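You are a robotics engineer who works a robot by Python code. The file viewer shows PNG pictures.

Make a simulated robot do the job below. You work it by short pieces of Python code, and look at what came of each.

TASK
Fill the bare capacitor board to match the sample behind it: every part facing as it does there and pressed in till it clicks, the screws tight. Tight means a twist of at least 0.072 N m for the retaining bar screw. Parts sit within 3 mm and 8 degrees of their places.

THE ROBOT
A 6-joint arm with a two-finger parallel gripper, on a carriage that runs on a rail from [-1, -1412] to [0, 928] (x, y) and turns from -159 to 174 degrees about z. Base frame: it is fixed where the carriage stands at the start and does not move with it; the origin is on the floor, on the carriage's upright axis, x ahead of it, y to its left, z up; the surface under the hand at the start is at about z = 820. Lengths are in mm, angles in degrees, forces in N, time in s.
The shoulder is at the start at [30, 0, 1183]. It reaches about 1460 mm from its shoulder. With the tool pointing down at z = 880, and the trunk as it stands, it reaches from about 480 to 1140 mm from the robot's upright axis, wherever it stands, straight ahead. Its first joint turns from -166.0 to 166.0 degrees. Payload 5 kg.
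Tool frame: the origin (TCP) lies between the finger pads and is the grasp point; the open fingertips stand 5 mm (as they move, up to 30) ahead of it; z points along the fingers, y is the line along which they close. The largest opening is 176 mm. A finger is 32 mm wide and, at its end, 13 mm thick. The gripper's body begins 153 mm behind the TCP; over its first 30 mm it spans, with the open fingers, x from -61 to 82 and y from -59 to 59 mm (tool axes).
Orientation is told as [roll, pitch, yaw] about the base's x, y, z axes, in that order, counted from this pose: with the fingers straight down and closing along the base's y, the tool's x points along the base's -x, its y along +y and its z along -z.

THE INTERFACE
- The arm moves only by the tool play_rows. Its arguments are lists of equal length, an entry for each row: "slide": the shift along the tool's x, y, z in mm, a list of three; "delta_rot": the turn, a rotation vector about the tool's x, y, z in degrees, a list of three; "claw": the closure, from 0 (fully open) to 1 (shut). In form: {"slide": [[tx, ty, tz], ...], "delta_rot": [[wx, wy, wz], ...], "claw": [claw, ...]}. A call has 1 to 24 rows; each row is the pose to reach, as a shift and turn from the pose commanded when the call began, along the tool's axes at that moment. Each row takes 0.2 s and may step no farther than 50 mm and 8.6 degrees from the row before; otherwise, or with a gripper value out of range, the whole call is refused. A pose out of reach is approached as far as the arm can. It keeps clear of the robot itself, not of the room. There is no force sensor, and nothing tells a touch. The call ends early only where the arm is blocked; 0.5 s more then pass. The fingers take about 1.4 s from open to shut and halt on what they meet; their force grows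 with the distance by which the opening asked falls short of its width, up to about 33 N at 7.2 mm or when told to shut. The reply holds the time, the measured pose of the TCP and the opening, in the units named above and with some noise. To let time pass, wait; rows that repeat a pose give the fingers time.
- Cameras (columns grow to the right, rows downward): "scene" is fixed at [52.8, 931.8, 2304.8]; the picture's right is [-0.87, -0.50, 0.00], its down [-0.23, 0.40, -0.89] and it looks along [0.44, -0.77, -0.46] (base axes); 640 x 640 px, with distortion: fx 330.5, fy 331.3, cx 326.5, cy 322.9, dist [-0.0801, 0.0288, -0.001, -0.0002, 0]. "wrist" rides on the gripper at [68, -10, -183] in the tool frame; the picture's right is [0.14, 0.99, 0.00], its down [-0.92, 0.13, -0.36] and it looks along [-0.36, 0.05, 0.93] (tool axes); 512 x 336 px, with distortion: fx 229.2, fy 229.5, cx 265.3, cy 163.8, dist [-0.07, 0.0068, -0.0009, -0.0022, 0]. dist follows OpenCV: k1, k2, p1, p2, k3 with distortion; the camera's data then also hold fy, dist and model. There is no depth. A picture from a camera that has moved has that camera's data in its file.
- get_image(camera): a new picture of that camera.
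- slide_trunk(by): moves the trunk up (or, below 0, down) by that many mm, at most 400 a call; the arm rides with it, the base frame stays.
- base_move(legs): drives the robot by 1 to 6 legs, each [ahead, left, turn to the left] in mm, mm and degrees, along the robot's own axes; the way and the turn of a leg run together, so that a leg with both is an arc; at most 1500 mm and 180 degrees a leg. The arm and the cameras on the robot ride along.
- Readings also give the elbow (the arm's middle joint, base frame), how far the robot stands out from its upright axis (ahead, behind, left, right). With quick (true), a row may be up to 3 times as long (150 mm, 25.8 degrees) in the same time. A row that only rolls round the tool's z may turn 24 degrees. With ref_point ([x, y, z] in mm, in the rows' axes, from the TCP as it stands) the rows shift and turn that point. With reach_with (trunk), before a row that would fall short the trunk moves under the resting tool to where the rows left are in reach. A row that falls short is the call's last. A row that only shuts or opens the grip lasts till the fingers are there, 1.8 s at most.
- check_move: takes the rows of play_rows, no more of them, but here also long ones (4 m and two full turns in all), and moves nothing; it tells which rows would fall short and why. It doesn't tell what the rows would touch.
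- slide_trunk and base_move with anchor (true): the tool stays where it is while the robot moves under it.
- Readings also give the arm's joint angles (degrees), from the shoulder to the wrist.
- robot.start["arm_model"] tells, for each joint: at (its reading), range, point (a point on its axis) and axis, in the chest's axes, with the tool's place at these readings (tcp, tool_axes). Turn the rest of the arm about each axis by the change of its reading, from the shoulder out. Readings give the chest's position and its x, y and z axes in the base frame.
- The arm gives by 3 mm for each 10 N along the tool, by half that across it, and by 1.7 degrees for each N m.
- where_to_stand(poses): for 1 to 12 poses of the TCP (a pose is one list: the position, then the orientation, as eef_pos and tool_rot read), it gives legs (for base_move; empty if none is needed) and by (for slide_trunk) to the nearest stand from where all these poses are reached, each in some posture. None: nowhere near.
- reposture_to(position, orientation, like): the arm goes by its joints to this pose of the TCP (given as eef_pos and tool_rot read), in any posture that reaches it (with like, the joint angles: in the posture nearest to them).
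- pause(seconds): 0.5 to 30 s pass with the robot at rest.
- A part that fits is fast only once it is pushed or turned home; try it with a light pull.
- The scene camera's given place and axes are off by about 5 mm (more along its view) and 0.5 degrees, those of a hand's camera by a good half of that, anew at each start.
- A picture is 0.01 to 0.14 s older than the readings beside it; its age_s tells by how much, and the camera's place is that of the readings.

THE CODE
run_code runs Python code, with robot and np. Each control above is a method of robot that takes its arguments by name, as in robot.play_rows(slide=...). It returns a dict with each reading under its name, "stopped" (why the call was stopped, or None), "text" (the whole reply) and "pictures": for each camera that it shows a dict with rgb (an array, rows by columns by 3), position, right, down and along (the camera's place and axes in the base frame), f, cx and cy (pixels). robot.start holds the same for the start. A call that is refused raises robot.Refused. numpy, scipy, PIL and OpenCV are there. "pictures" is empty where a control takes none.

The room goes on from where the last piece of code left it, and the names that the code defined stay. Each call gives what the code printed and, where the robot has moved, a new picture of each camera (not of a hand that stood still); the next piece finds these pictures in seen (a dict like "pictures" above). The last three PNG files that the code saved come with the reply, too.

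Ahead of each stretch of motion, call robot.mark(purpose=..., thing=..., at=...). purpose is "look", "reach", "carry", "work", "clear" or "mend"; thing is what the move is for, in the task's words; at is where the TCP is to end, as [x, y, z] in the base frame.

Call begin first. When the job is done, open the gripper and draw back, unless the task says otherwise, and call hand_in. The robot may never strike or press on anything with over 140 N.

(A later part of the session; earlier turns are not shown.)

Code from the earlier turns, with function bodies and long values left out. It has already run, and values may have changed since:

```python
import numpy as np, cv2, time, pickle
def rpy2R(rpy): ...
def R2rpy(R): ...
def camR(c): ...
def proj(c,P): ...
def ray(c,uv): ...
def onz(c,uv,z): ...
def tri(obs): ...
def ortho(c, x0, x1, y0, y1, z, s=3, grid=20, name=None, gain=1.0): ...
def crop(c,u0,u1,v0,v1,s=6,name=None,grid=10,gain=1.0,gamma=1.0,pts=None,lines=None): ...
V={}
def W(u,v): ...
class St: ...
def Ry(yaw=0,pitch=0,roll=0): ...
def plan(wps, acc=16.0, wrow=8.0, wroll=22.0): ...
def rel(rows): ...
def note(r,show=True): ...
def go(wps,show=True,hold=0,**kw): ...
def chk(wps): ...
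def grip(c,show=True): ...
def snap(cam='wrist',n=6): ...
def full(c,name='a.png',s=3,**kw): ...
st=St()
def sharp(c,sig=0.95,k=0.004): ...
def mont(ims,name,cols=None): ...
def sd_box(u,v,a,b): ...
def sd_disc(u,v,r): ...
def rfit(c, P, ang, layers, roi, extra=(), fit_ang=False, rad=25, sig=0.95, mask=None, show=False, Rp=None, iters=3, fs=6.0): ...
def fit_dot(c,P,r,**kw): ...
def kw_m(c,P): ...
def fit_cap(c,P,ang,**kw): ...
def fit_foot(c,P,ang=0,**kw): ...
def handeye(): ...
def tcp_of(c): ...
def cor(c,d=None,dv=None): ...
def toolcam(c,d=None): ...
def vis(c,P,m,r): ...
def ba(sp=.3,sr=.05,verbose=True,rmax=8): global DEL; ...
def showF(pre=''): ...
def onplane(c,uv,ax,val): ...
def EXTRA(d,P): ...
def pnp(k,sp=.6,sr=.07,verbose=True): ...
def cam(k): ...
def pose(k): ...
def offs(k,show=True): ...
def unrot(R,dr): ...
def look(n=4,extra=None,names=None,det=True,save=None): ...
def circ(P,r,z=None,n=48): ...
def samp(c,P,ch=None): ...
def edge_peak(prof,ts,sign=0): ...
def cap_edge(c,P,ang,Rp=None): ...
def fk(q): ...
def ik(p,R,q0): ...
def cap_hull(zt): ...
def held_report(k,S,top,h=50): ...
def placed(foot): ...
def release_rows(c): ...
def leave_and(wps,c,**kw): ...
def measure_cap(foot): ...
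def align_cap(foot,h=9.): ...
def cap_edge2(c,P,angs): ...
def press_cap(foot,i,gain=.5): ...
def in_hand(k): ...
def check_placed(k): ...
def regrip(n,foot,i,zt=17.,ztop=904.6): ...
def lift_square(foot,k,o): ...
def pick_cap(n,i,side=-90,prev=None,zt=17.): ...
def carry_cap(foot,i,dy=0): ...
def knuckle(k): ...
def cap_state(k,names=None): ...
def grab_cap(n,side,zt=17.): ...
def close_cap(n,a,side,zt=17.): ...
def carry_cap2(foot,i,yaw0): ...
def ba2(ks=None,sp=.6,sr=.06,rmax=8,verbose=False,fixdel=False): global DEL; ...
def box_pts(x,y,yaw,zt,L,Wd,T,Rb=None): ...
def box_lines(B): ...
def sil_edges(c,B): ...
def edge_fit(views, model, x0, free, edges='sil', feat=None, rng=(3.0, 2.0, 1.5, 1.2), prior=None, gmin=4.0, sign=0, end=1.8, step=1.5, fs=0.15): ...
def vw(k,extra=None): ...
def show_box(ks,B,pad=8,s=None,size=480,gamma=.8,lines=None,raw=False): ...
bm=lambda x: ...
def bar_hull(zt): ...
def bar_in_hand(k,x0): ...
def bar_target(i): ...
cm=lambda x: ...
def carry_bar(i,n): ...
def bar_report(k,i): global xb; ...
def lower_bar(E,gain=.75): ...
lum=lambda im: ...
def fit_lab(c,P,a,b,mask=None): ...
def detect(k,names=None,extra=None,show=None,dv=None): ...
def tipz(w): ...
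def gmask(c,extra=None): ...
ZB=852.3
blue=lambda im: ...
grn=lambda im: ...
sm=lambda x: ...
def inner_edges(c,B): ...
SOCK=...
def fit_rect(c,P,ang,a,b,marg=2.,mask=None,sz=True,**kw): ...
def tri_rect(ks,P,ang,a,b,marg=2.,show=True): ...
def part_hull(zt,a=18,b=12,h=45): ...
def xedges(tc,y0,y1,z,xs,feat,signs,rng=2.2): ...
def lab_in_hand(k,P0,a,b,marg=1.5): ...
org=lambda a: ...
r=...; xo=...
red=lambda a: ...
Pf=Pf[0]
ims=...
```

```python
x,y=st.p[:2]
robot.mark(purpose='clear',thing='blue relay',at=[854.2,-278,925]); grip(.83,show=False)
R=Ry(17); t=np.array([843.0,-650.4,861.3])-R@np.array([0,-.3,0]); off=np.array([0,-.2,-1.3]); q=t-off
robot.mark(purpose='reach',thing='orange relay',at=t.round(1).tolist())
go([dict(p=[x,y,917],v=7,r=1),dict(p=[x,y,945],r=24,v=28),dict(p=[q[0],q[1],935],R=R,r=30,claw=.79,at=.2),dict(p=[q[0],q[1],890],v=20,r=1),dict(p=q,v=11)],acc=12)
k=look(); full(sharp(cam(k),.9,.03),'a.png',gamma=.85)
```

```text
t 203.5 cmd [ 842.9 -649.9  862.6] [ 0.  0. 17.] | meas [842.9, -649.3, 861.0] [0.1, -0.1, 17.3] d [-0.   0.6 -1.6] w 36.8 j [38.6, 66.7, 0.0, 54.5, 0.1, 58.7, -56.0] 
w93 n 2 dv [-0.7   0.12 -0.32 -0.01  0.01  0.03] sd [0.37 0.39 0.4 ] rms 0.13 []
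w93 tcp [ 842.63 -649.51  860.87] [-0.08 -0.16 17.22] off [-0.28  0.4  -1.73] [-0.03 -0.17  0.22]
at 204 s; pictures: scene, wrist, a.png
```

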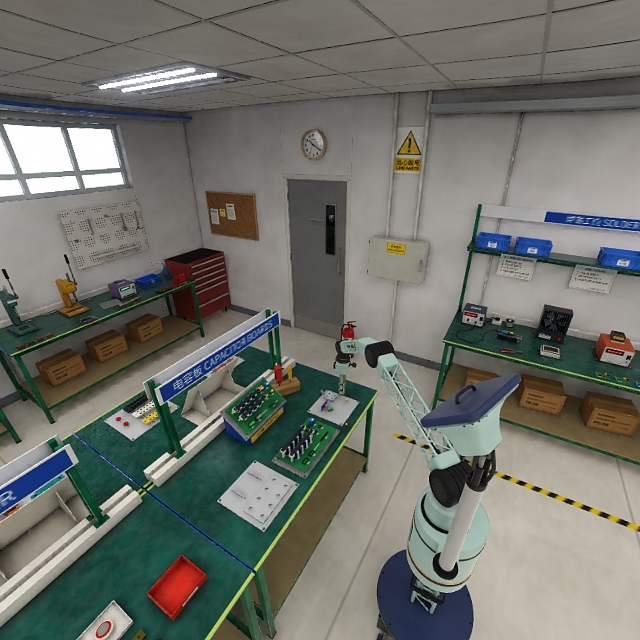

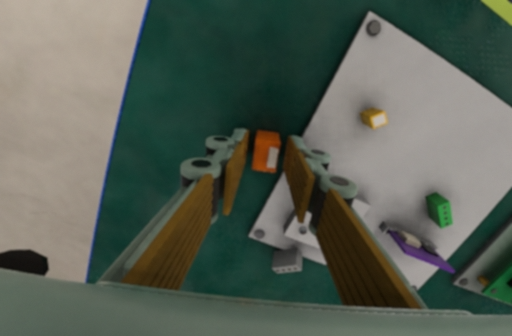

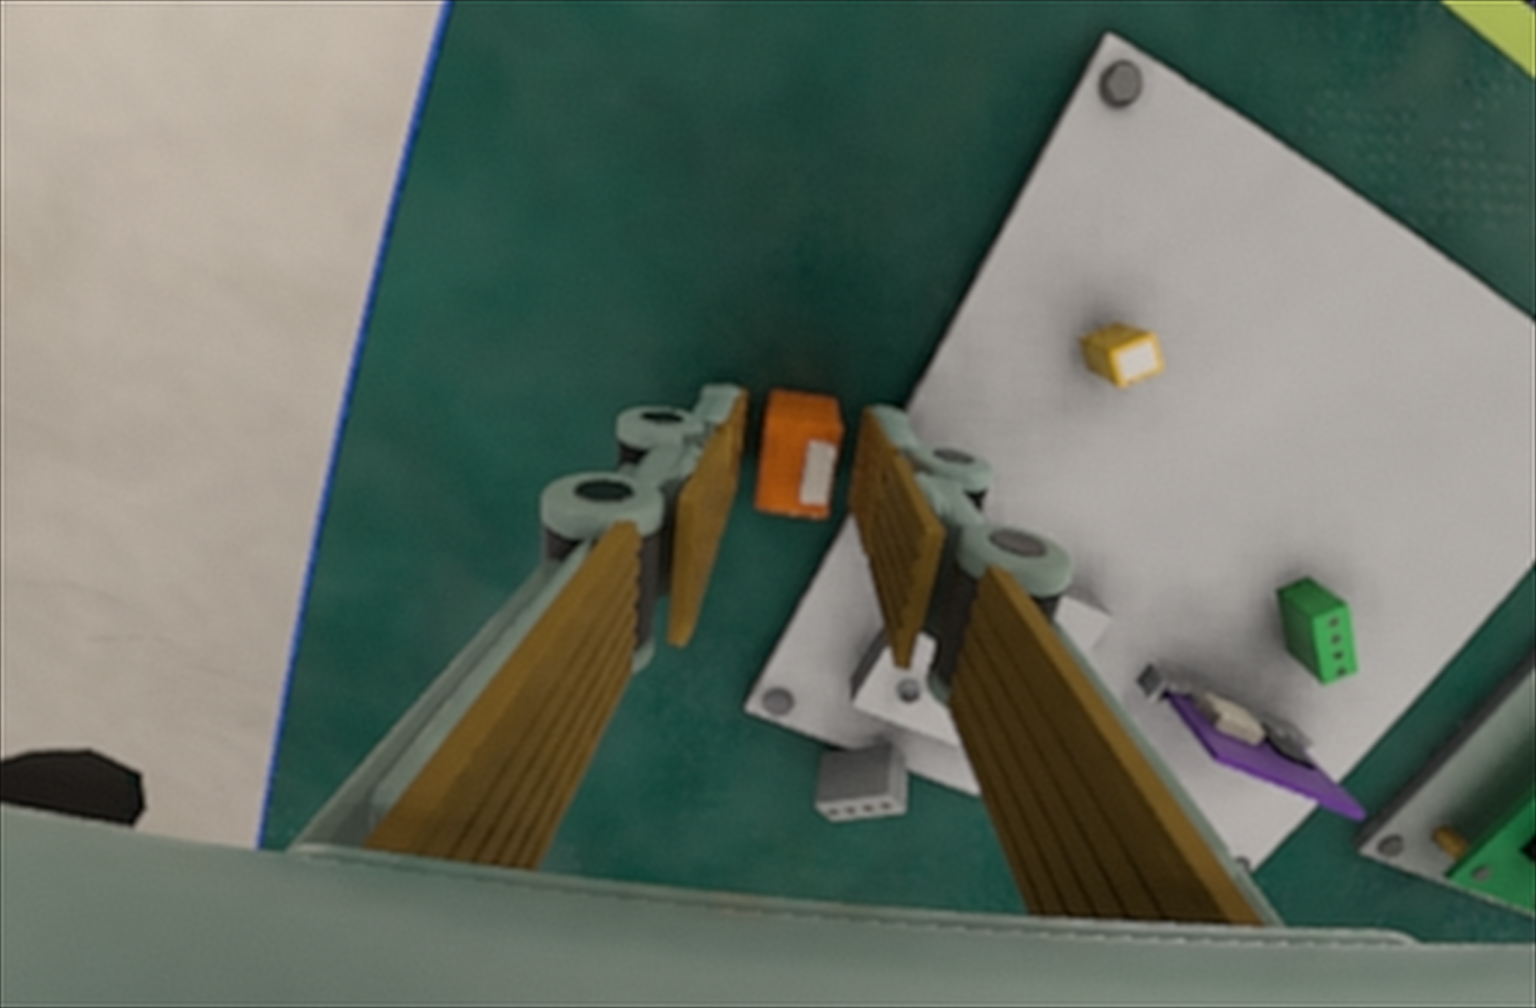

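```python
o=lab_in_hand(k,[-.5,4.5,3.9],18,7)
grip(1.0)
k=look(extra=part_hull(3.9)); o=lab_in_hand(k,[-.5,5.3,3.9],18,7)
k2=look(extra=part_hull(3.9)); o=lab_in_hand(k2,[-.5,5.3,3.9],18,7)
mont([crop(sharp(V[kk],.9,.03),235,300,118,183,s=9,grid=0,gamma=.7) for kk in['w93',k,k2]],'a.png',3)
```

```text
label [-0.41  5.24  3.9 ] 0.47 [19.12  7.52] 4.61
t 204.3 cmd [ 842.9 -649.9  862.6] [ 0.  0. 17.] | meas [843.0, -649.1, 860.6] [-0.1, -0.2, 16.8] d [ 0.1  0.8 -2. ] w 21.1 j [38.6, 66.7, 0.0, 54.6, 0.1, 58.6, -55.4] 
w94 n 3 dv [-0.55  0.17 -0.28 -0.05  0.02 -0.  ] sd [0.25 0.27 0.35] rms 0.15 []
w94 tcp [ 842.33 -649.14  860.46] [-0.07 -0.09 16.69] off [-0.58  0.77 -2.14] [-0.05 -0.1  -0.31]
  label [-0.16  5.65  3.9 ] 0.39 [18.84  7.15] 3.71
w95 n 3 dv [-0.55  0.17 -0.27 -0.05  0.02 -0.  ] sd [0.25 0.27 0.35] rms 0.16 []
w95 tcp [ 842.33 -649.14  860.47] [-0.07 -0.09 16.69] off [-0.58  0.77 -2.13] [-0.05 -0.1  -0.31]
  label [-0.16  5.65  3.9 ] 0.35 [18.85  7.16] 3.92
at 204 s; pictures: scene, wrist, a.png
```

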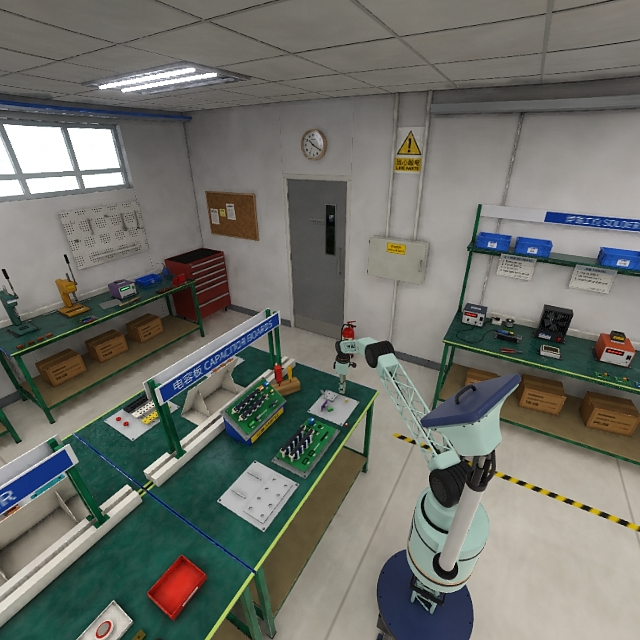

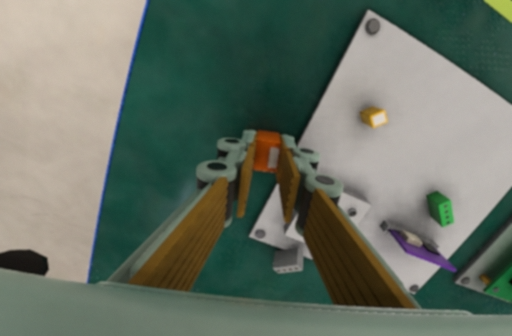

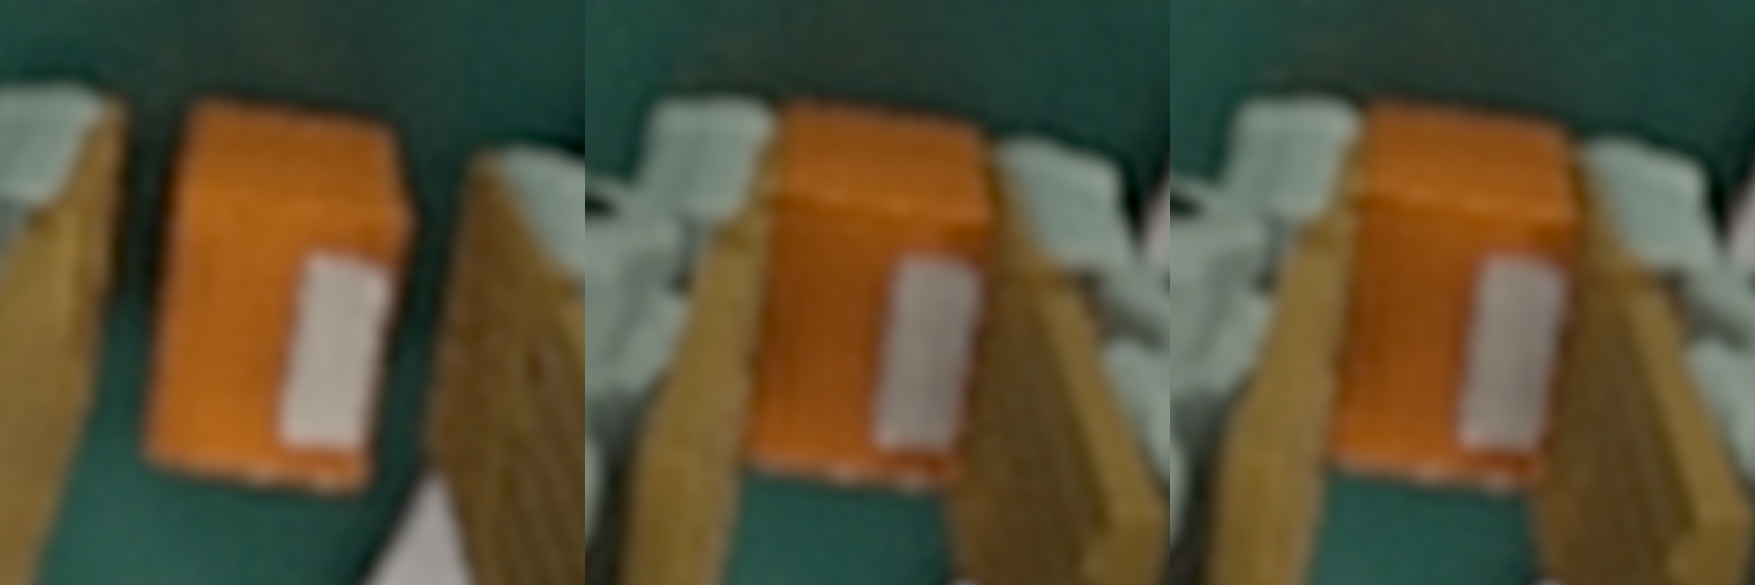

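```python
Rt=Ry(90); top=np.array([.1,-.2,3.2]); S=np.r_[SOCK['K1'][:2],ZB]
t=S+[0,0,12]-Rt@(top+[0,0,36.3]); print(t)
robot.mark(purpose='carry',thing='orange relay',at=(t-[0,0,12]).round(1).tolist())
q=t-[.1,.3,-1.0]
go([dict(p=[st.p[0],st.p[1],st.p[2]+10],v=8,r=1),dict(p=[st.p[0],st.p[1],948],r=34,v=30),dict(p=[q[0],q[1],960],R=Rt,r=24),dict(p=[q[0],q[1],930],v=16,r=1),dict(p=q,v=11)],acc=11)
k=look(extra=part_hull(3.9)); o=lab_in_hand(k,[-.2,5.3,3.9],18,7); full(sharp(cam(k),.9,.03),'a.png',gamma=.85)
```

```text
[ 854.2 -227.6  903.8]
t 208.8 cmd [ 854.1 -227.9  904.8] [ 0.  0. 90.] | meas [855.3, -227.5, 903.0] [0.2, -0.3, 89.9] d [ 1.2  0.4 -1.8] w 21.1 j [15.5, 49.4, 0.0, 91.1, 0.3, 39.7, -105.6] 
w96 n 5 dv [-1.62 -0.35  0.02  0.    0.05 -0.02] sd [0.17 0.13 0.2 ] rms 0.17 []
w96 tcp [ 853.99 -227.43  903.81] [ 0.13 -0.31 89.8 ] off [-0.11  0.47 -0.99] [ 0.31  0.12 -0.2 ]
  label [-0.55  5.58  3.9 ] -1.76 [18.24  7.18] 4.19
at 209 s; pictures: scene, wrist, a.png
```

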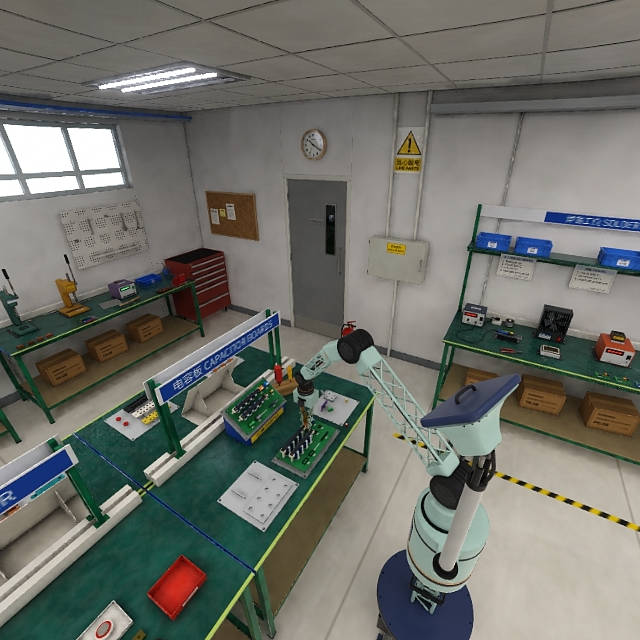

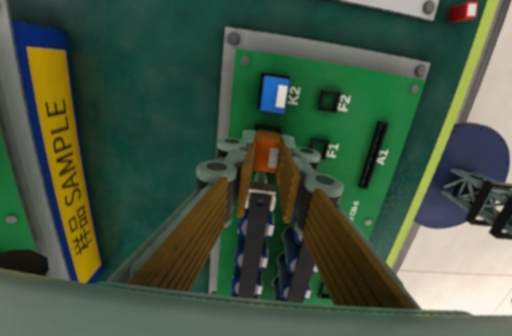

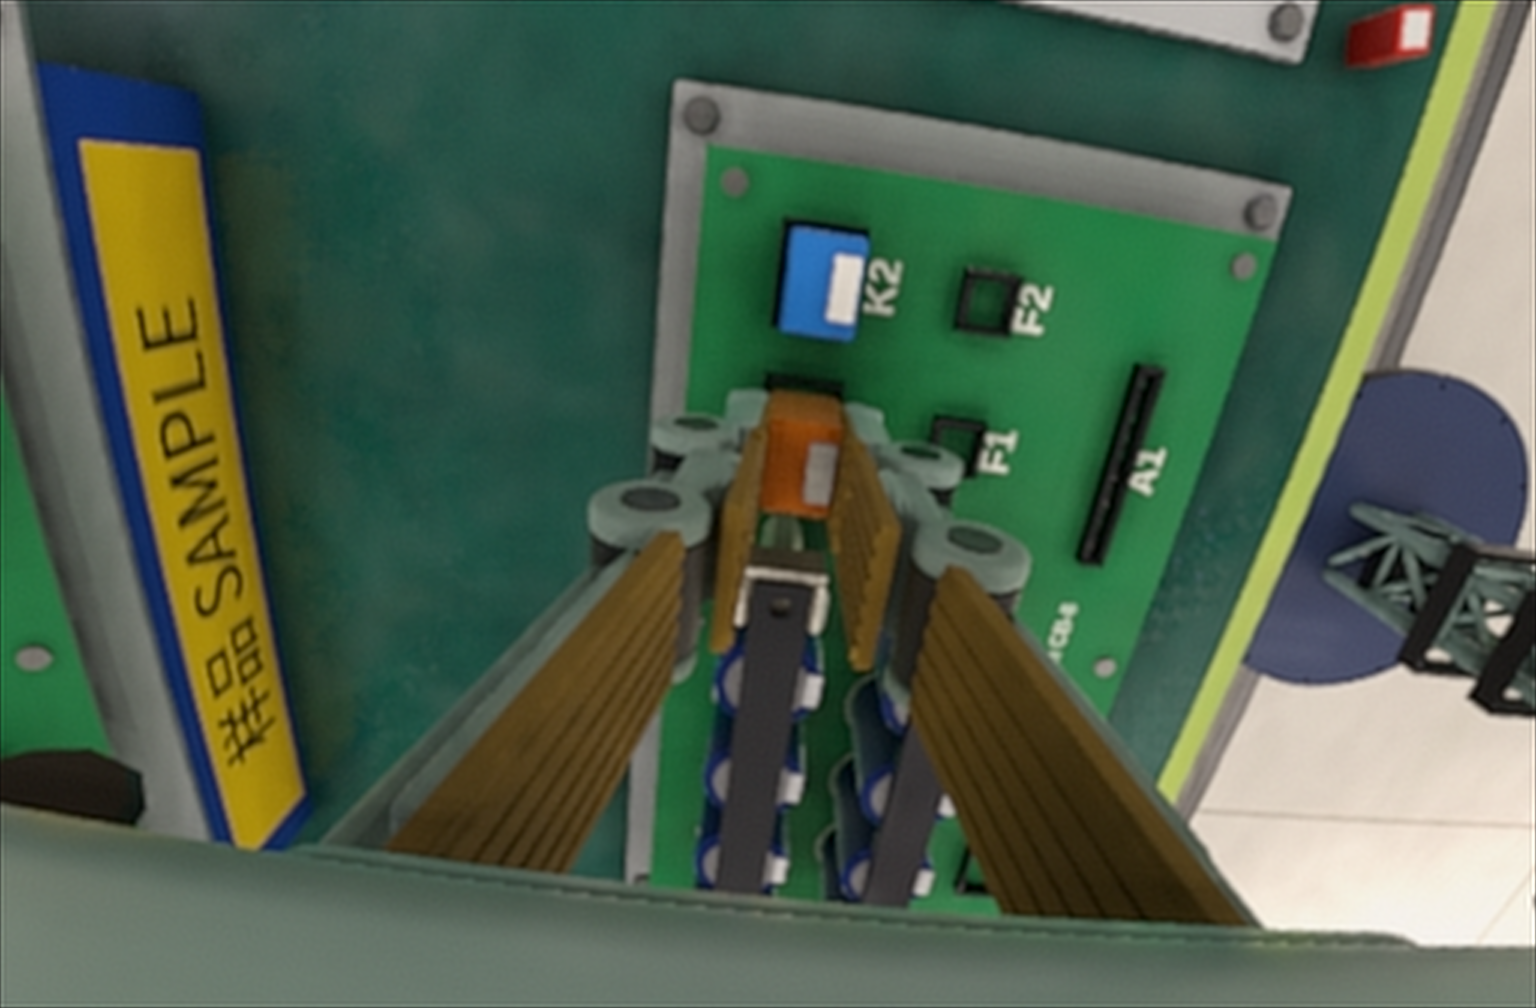

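```python
P,a=tri_rect(['w92','w96'],[849,-277.7,888.5],90,18.3,7.1,marg=1.5)
for kk in ['w95','w96']:
    tc=toolcam(V[kk]); 
    print(kk,'label',np.round(xedges(tc,3.8,6.5,3.2,[-9.4,9.2],lambda a:a[...,2],[1,-1]),2).tolist())
    print('   body',np.round(xedges(tc,-7,0,3.2,[-14.0,14.8,22],lambda a:a[...,0]-a[...,2],[1,0,-1]),2).tolist())
mont([crop(sharp(V[kk],.9,.03),235,300,118,183,s=12,grid=0,gamma=.7) for kk in['w95','w96']],'a.png',2)
```

```text
[ 848.39 -277.89  888.74] ang [89.6 89.7] size [18.33  7.44] res [0.25 0.27]
w95 label [[-9.47, 25.3], [9.7, 26.16]]
   body [[-13.47, 34.93], [13.24, 4.97], [22.45, 30.42]]
w96 label [[-9.39, 29.63], [9.06, 27.43]]
   body [[-13.35, 28.2], [14.93, 10.08], [22.45, 21.2]]
at 209 s; pictures: a.png
```

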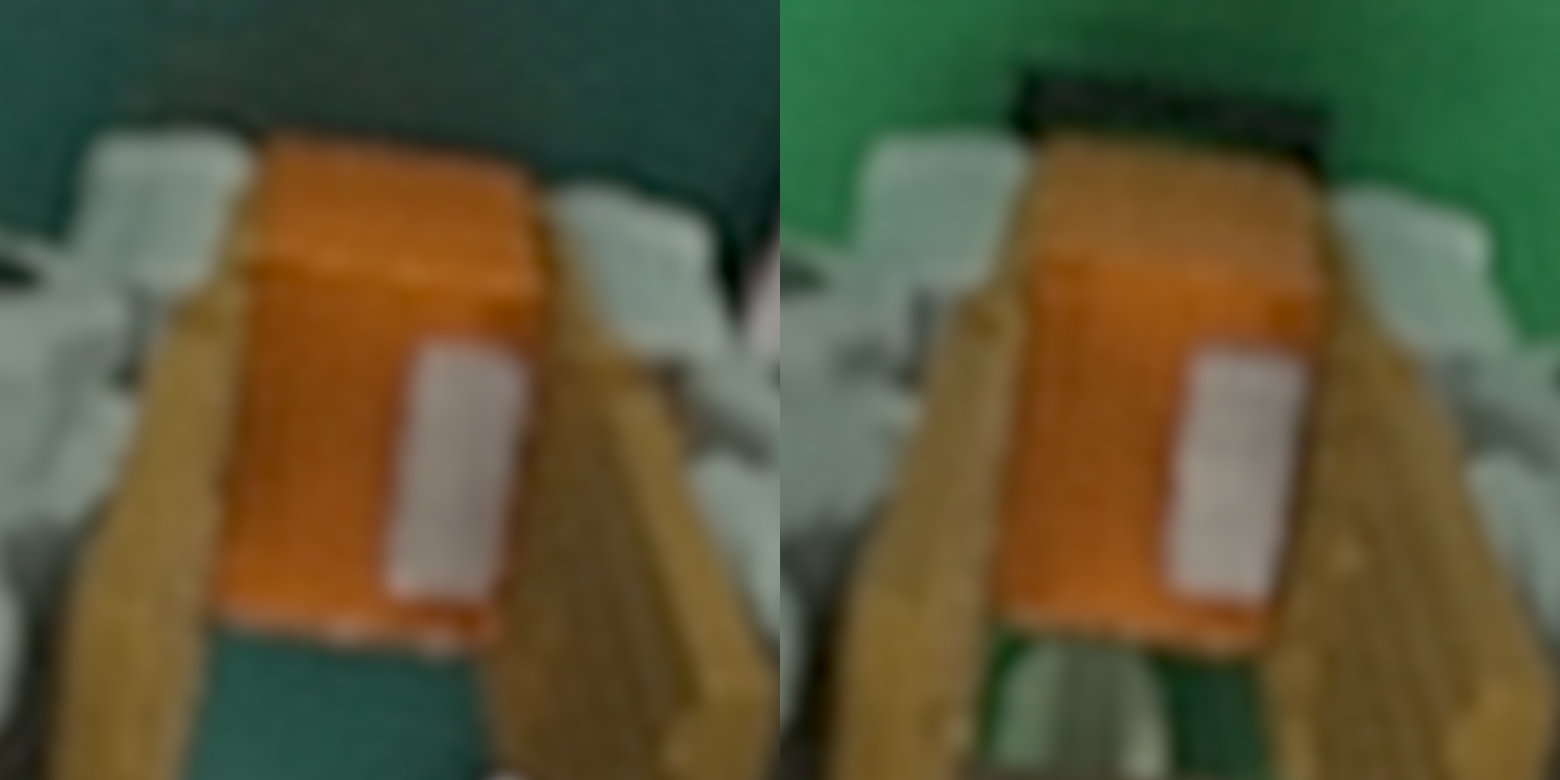

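```python
def press_part(thing,xy,zseat,hull,lab=None,push=6.2,pull=3.2,Rn=None,ztol=1.0,at=None):
    at=at or np.r_[xy,zseat].round(1).tolist(); robot.mark(purpose='work',thing=thing,at=at); Rn=st.R if Rn is None else Rn
    go([dict(p=np.r_[xy,min(st.p[2]-1.5,zseat+9)],R=Rn,v=4,r=.5),dict(p=np.r_[xy,zseat+1-push],v=4.5)],acc=4)
    k=look(n=3,extra=hull); z1=pose(k)[0][2]; ze=st.r['eef_pos'][2]
    if lab: lab(k)
    print('above the seat',round(z1-zseat,2))
    if z1-zseat>ztol: print('NOT SEATED'); return k,False
    robot.mark(purpose='work',thing=thing+' (light pull)',at=at)
    go([dict(p=np.r_[xy,z1+1+pull],v=5)],acc=6)
    k=look(n=3,extra=hull); r=pose(k)[0][2]-z1
    if lab: lab(k)
    print('rise',round(r,2),round(st.r['eef_pos'][2]-ze,2),'HOLDS' if r<.6 else 'CAME OUT'); return k,r<.6
k,ok=press_part('orange relay',st.p[:2]+[.25,-.25],891.8,part_hull(3.2),lambda k:lab_in_hand(k,[-.2,5.5,3.2],18,7))
```

```text
t 210.1 cmd [ 854.4 -228.2  886.6] [ 0.  0. 90.] | meas [854.6, -226.5, 890.6] [0.0, 0.0, 89.9] d [0.3 1.7 4. ] w 21.1 j [15.4, 50.3, 0.0, 91.3, 0.0, 38.5, -105.3] 
w97 n 5 dv [ 0.01  0.55 -0.37  0.01 -0.01  0.01] sd [0.17 0.14 0.33] rms 0.15 []
w97 tcp [ 854.26 -227.27  889.73] [ 1.000e-02 -9.000e-02  8.988e+01] off [-0.09  0.88  3.13] [ 0.09  0.01 -0.12]
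  label [-0.23  5.6   3.2 ] -1.55 [18.    7.31] 3.12
above the seat -2.07
t 210.9 cmd [ 854.4 -228.2  893.9] [ 0.  0. 90.] | meas [854.7, -226.5, 890.7] [0.2, 0.1, 89.8] d [ 0.4  1.7 -3.2] w 21.1 j [15.3, 50.3, 0.0, 91.2, -0.3, 38.7, -105.0] 
w98 n 5 dv [-0.83  0.87 -0.2   0.01  0.01 -0.01] sd [0.17 0.14 0.33] rms 0.17 []
w98 tcp [ 854.33 -227.15  889.57] [ 0.19  0.13 89.83] off [-0.02  1.   -4.36] [-0.13  0.19 -0.17]
  label [-0.24  5.55  3.2 ] -1.71 [17.96  7.28] 3.32
rise -0.16 0.1 HOLDS
at 211 s; pictures: scene, wrist
```

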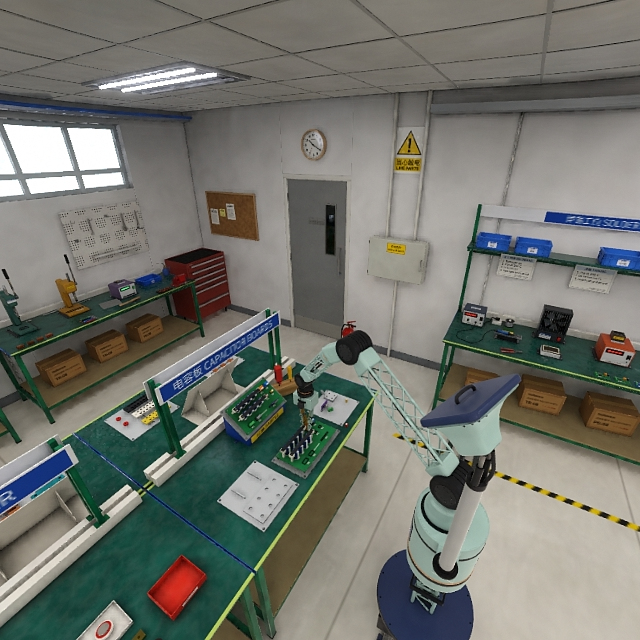

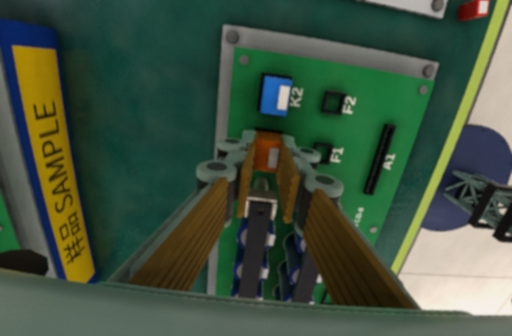

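```python
def cc(kk,P,r=16,s=12,g=.7,lines=None):
    c=cam(kk); u,v=proj(c,P); return crop(sharp(c,.9,.02),u-r,u+r,v-r,v+r,s=s,grid=0,gamma=g,lines=lines)
Py=tri([(cam('w0'),np.array([566,472])/3-.33),(cam('w93'),np.array([1137,362])/3-.33)]); print(Py); Py=Py[0]
ims=[cc(kk,Pf-[0,0,11],18,10) for kk in['w0','w4','w90','w96','w97']]+[cc(kk,Py-[0,0,11],18,10) for kk in['w0','w93','w94']]
Ps=[1165.9,-252,935]
for kk in V:
    if kk[0]=='w':
        c=cam(kk)
        if vis(c,Ps,gmask(c),25)>.9: print(kk,np.round(c['position']))
mont(ims,'a.png',4)
```

```text
(array([ 773.49097178, -575.46936314,  850.37525383]), [array([0.12, 0.3 ]), array([ 0.02, -0.78])])
w1 [ 790. -449. 1217.]
w2 [ 989. -135. 1231.]
w62 [ 827.  -16. 1142.]
at 211 s; pictures: a.png
```

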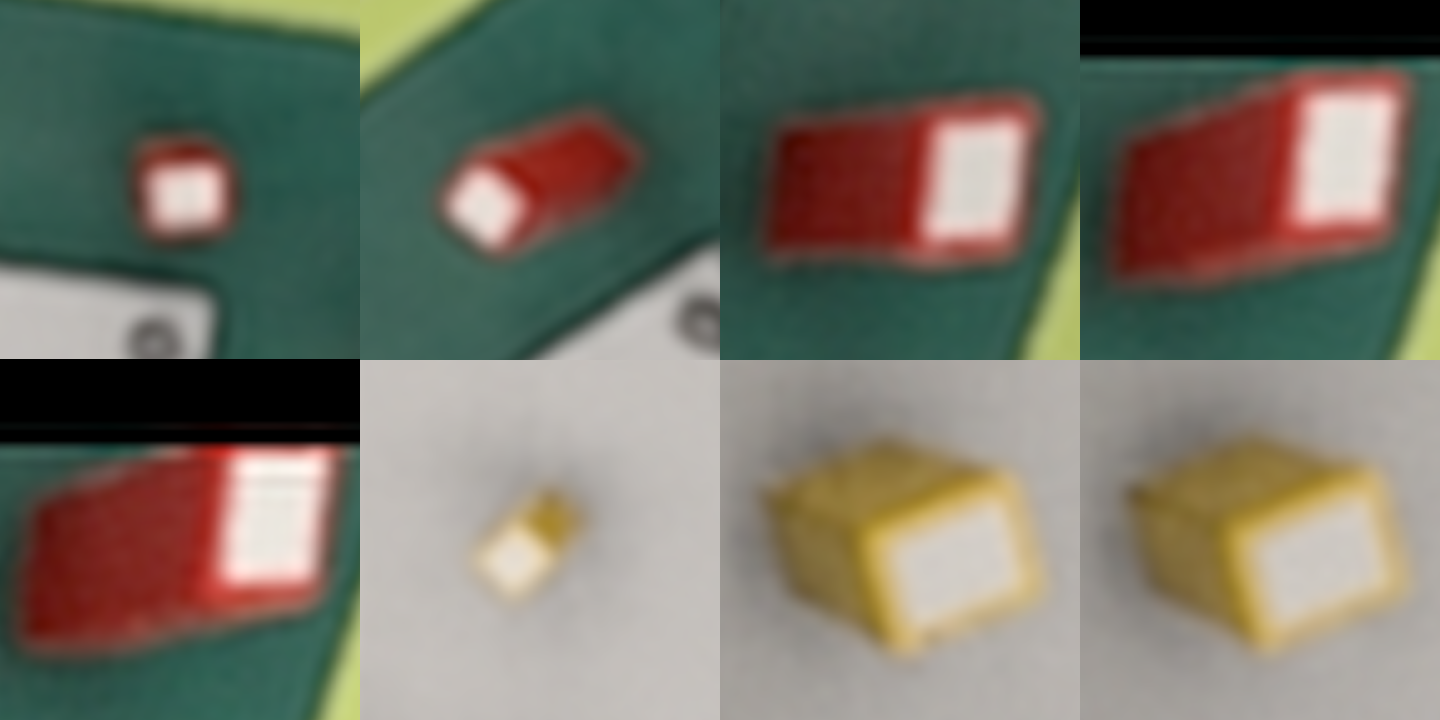

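```python
full(sharp(cam('w2'),.9,.02),'b.png',gamma=.8)
mont([cc(kk,[1185,-252,945],45,9) for kk in['w1','w2']],'c.png',2)
Pf,af=tri_rect(['w0','w4','w90','w92','w96'],Pf,100,10.5,8,marg=1.2)
Py,ay=tri_rect(['w93','w94','w0'],Py,-40,10.5,8,marg=1.2)
xf,r=edge_fit([vw(kk) for kk in['w4','w90','w92','w96']],bm,[Pf[0],Pf[1],af,844.5,14,11.5,23.5],[0,1,2,3,4,5,6],edges='sil',feat=red,sign=-1); print(np.round(xf,2),r)
yel=lambda a:a[...,0]-a[...,2]
xy_,r=edge_fit([vw(kk) for kk in['w93','w94','w0']],bm,[Py[0],Py[1],ay,850,14,11.5,23.5],[0,1,2,3,4,5,6],edges='sil',feat=yel,sign=-1); print(np.round(xy_,2),r)
mont(show_box(['w4','w90','w96'],bm(xf),size=400)+show_box(['w0','w93'],bm(xy_),size=400),'a.png',3)
```

```text
[ 674.72 -383.71  845.98] ang [103.4 105.1 104.2 103.2 103.9] size [10.84  9.03] res [0.03 0.08 0.06 0.2  0.08]
[ 773.56 -576.47  852.84] ang [-40.6 -40.5 -41.4] size [10.    7.92] res [0.19 0.19 0.  ]
[ 674.56 -383.67  103.43  846.89   14.29   11.55   24.63] [(31, 0.25, -0.03), (52, 0.16, -0.07), (55, 0.19, -0.08), (45, 0.15, 0.07)]
[ 773.6  -576.85  -41.76  855.83   12.3    10.71   26.29] [(51, 0.14, 0.04), (52, 0.14, -0.0), (17, 0.34, -0.34)]
at 211 s; pictures: b.png, c.png, a.png
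```

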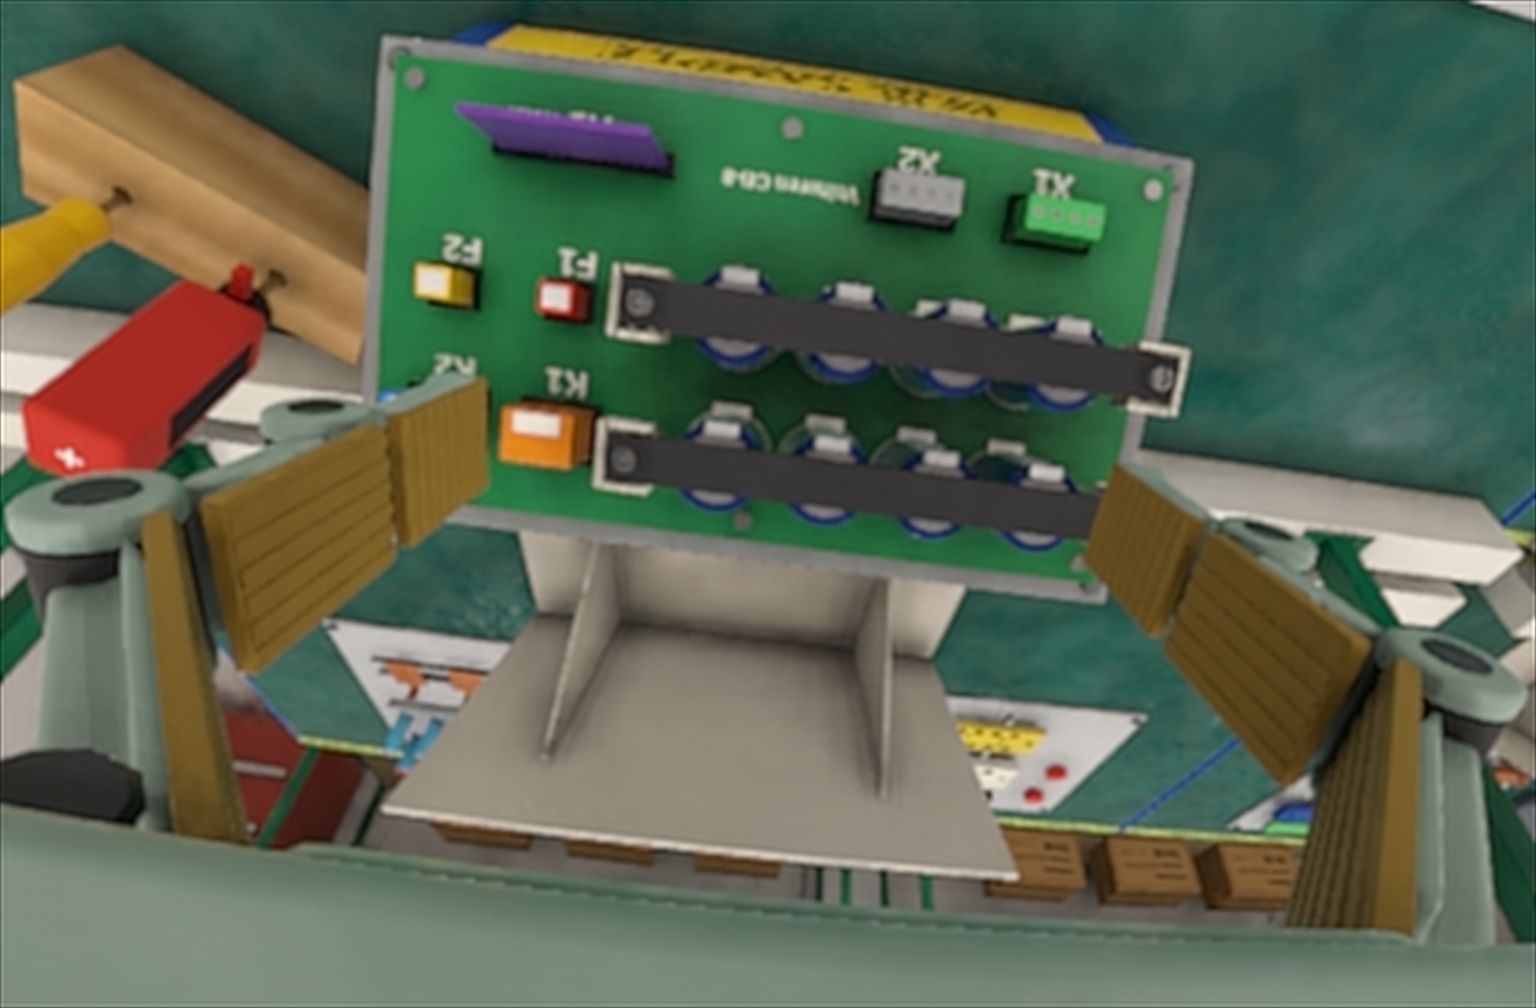

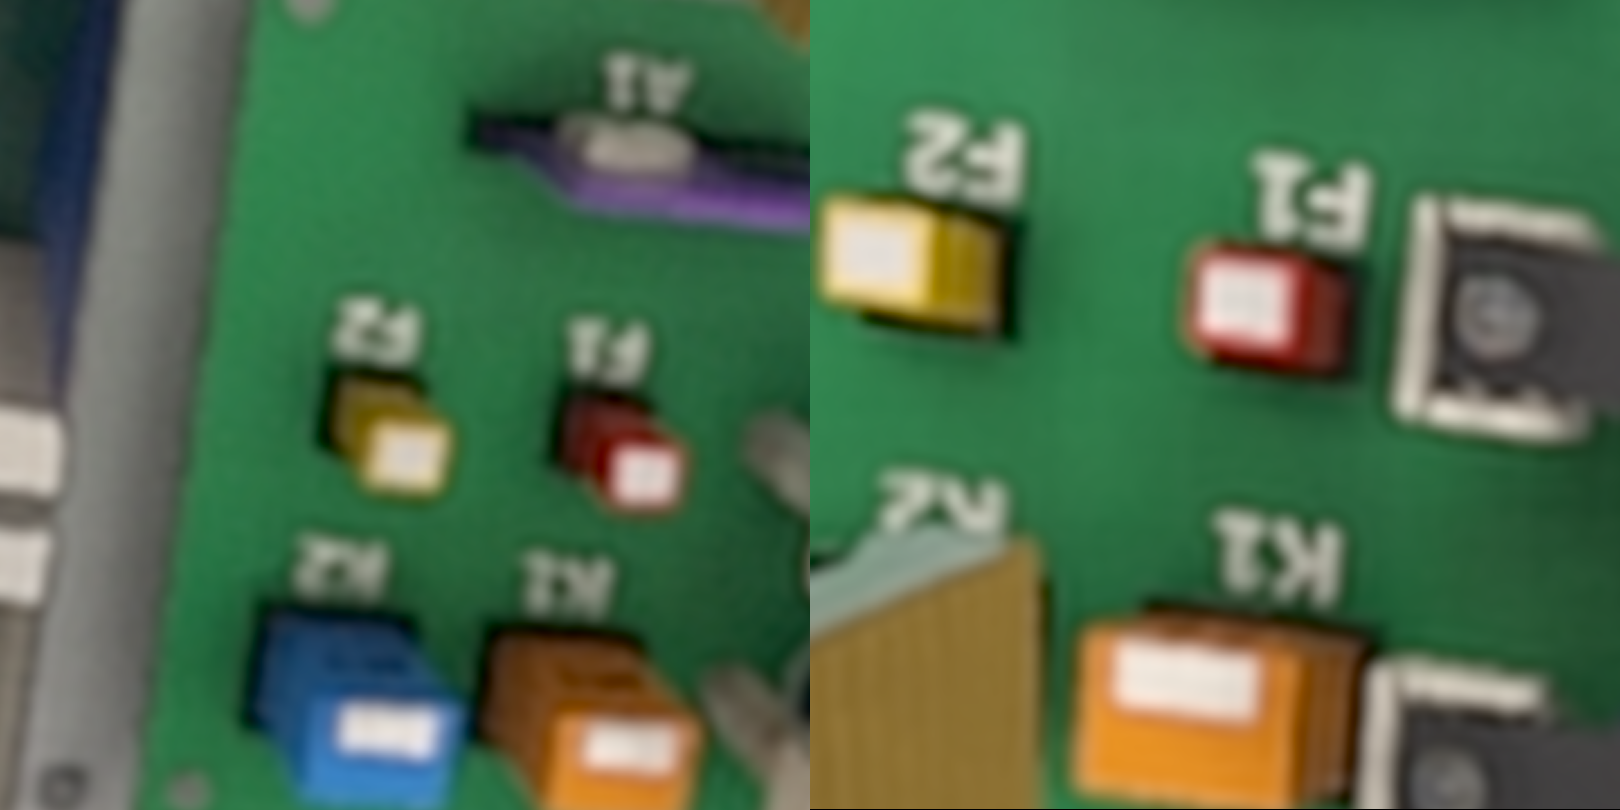

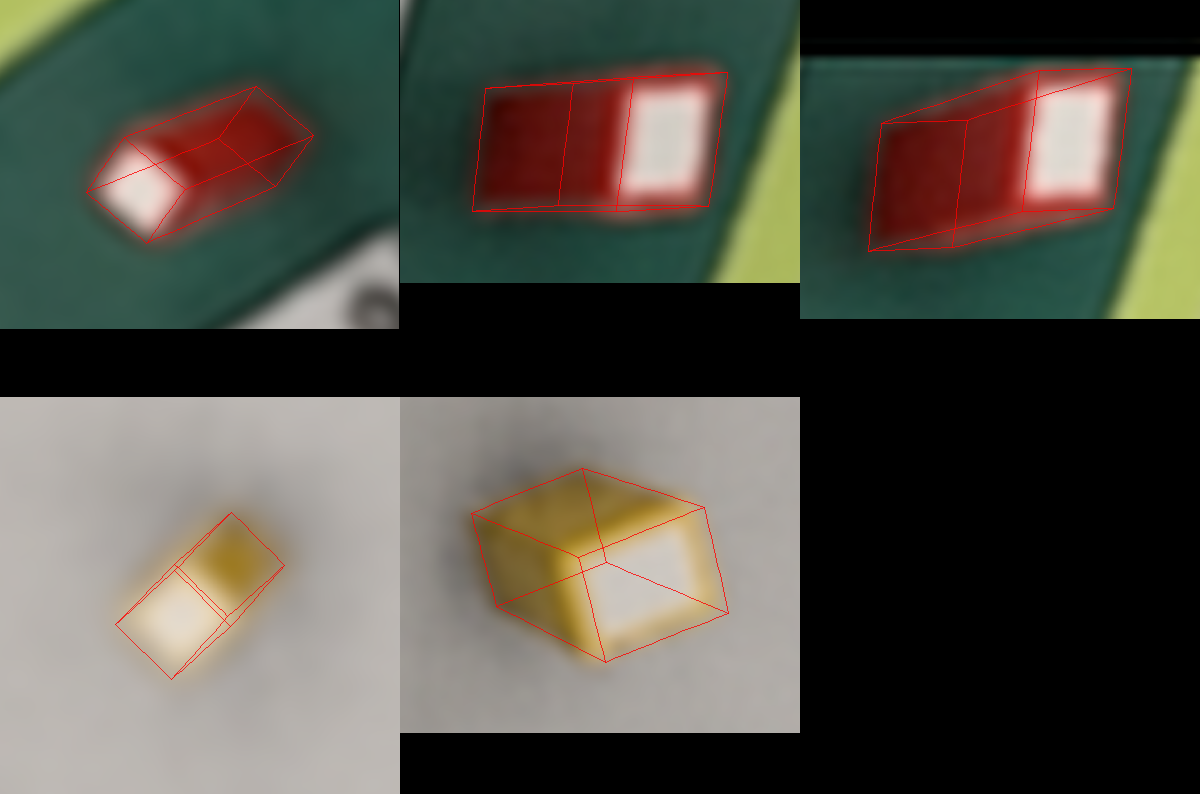

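```python
x,y=st.p[:2]
robot.mark(purpose='clear',thing='orange relay',at=[854.3,-227.5,920]); grip(.83,show=False)
R=Ry(103.7); t=np.array([674.65,-383.7,857.0])-R@np.array([0,-.3,0]); off=np.array([0,.2,-1.1]); q=t-off
robot.mark(purpose='reach',thing='red fuse',at=t.round(1).tolist())
go([dict(p=[x,y,914],v=7,r=1),dict(p=[x,y,946],r=24,v=28),dict(p=[q[0],q[1],925],R=R,r=30,claw=.865,at=.2),dict(p=[q[0],q[1],880],v=20,r=1),dict(p=q,v=11)],acc=12)
k=look(); full(sharp(cam(k),.9,.03),'a.png',gamma=.85); o=lab_in_hand(k,[0,-.3,11],10.5,8.5,1.2)
```

```text
t 215.4 cmd [ 674.4 -384.   858.1] [  0.    0.  103.7] | meas [673.7, -385.3, 855.9] [0.2, 0.0, 103.6] d [-0.7 -1.3 -2.2] w 24.1 j [30.8, 46.9, 0.0, 107.4, -0.3, 25.8, -134.1] 
w99 n 3 dv [-0.11  0.03  0.07  0.02  0.   -0.  ] sd [0.32 0.37 0.38] rms 0.07 []
w99 tcp [ 672.46 -384.3   856.65] [ 1.8000e-01 -5.0000e-02  1.0356e+02] off [-1.9  -0.33 -1.45] [ 0.01  0.19 -0.14]
  label [-0.26 -2.14 11.  ] 0.78 [10.79  8.54] 2.16
at 215 s; pictures: scene, wrist, a.png
```

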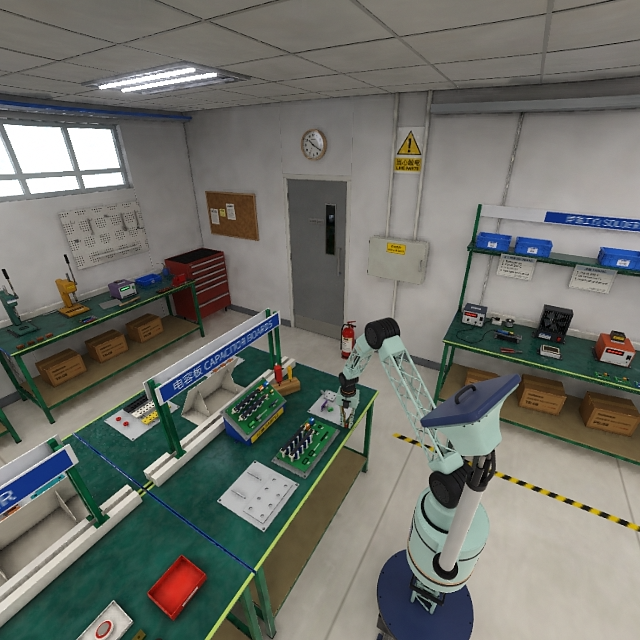

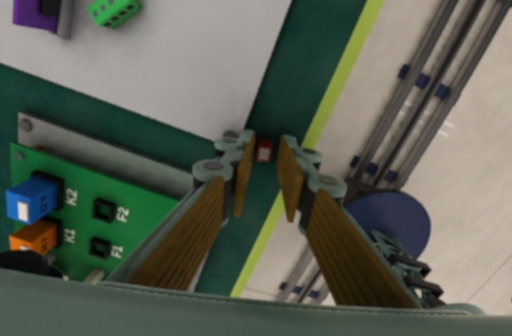

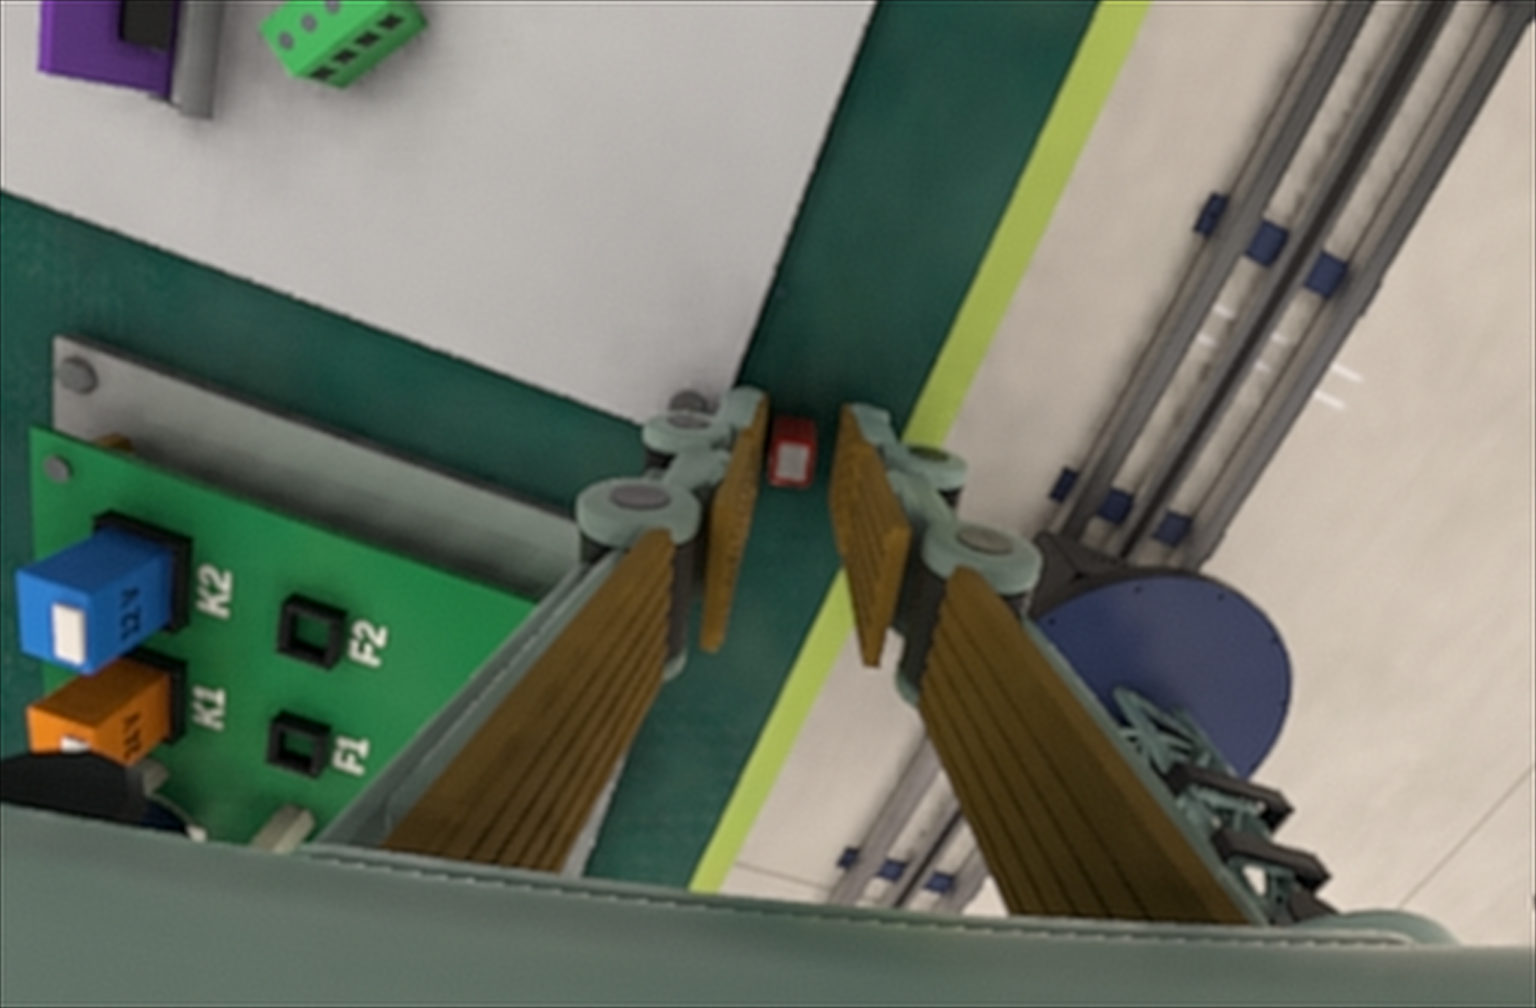

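```python
tri_rect(['w96','w97','w99'],[849,-277.7,888.5],90,18.3,7.1,marg=1.5)
c=cam('w99'); ims=[]
for zt in(885.7,):
    L=[]
    for n in('K1','K2'):
        B=box_pts(*SOCK[n],90,zt,29,21,zt-ZB-5); L+=box_lines(B)
    ims.append(crop(sharp(c,.9,.02),0,75,162,262,s=10,grid=0,gamma=.7,lines=L))
ims.append(crop(sharp(c,.9,.02),0,75,162,262,s=10,grid=0,gamma=.7))
mont(ims,'a.png',2)
```

```text
[ 848.04 -277.78  888.64] ang [89.7 89.6 89.6] size [18.08  7.64] res [0.13 0.03 0.17]
at 215 s; pictures: a.png
```

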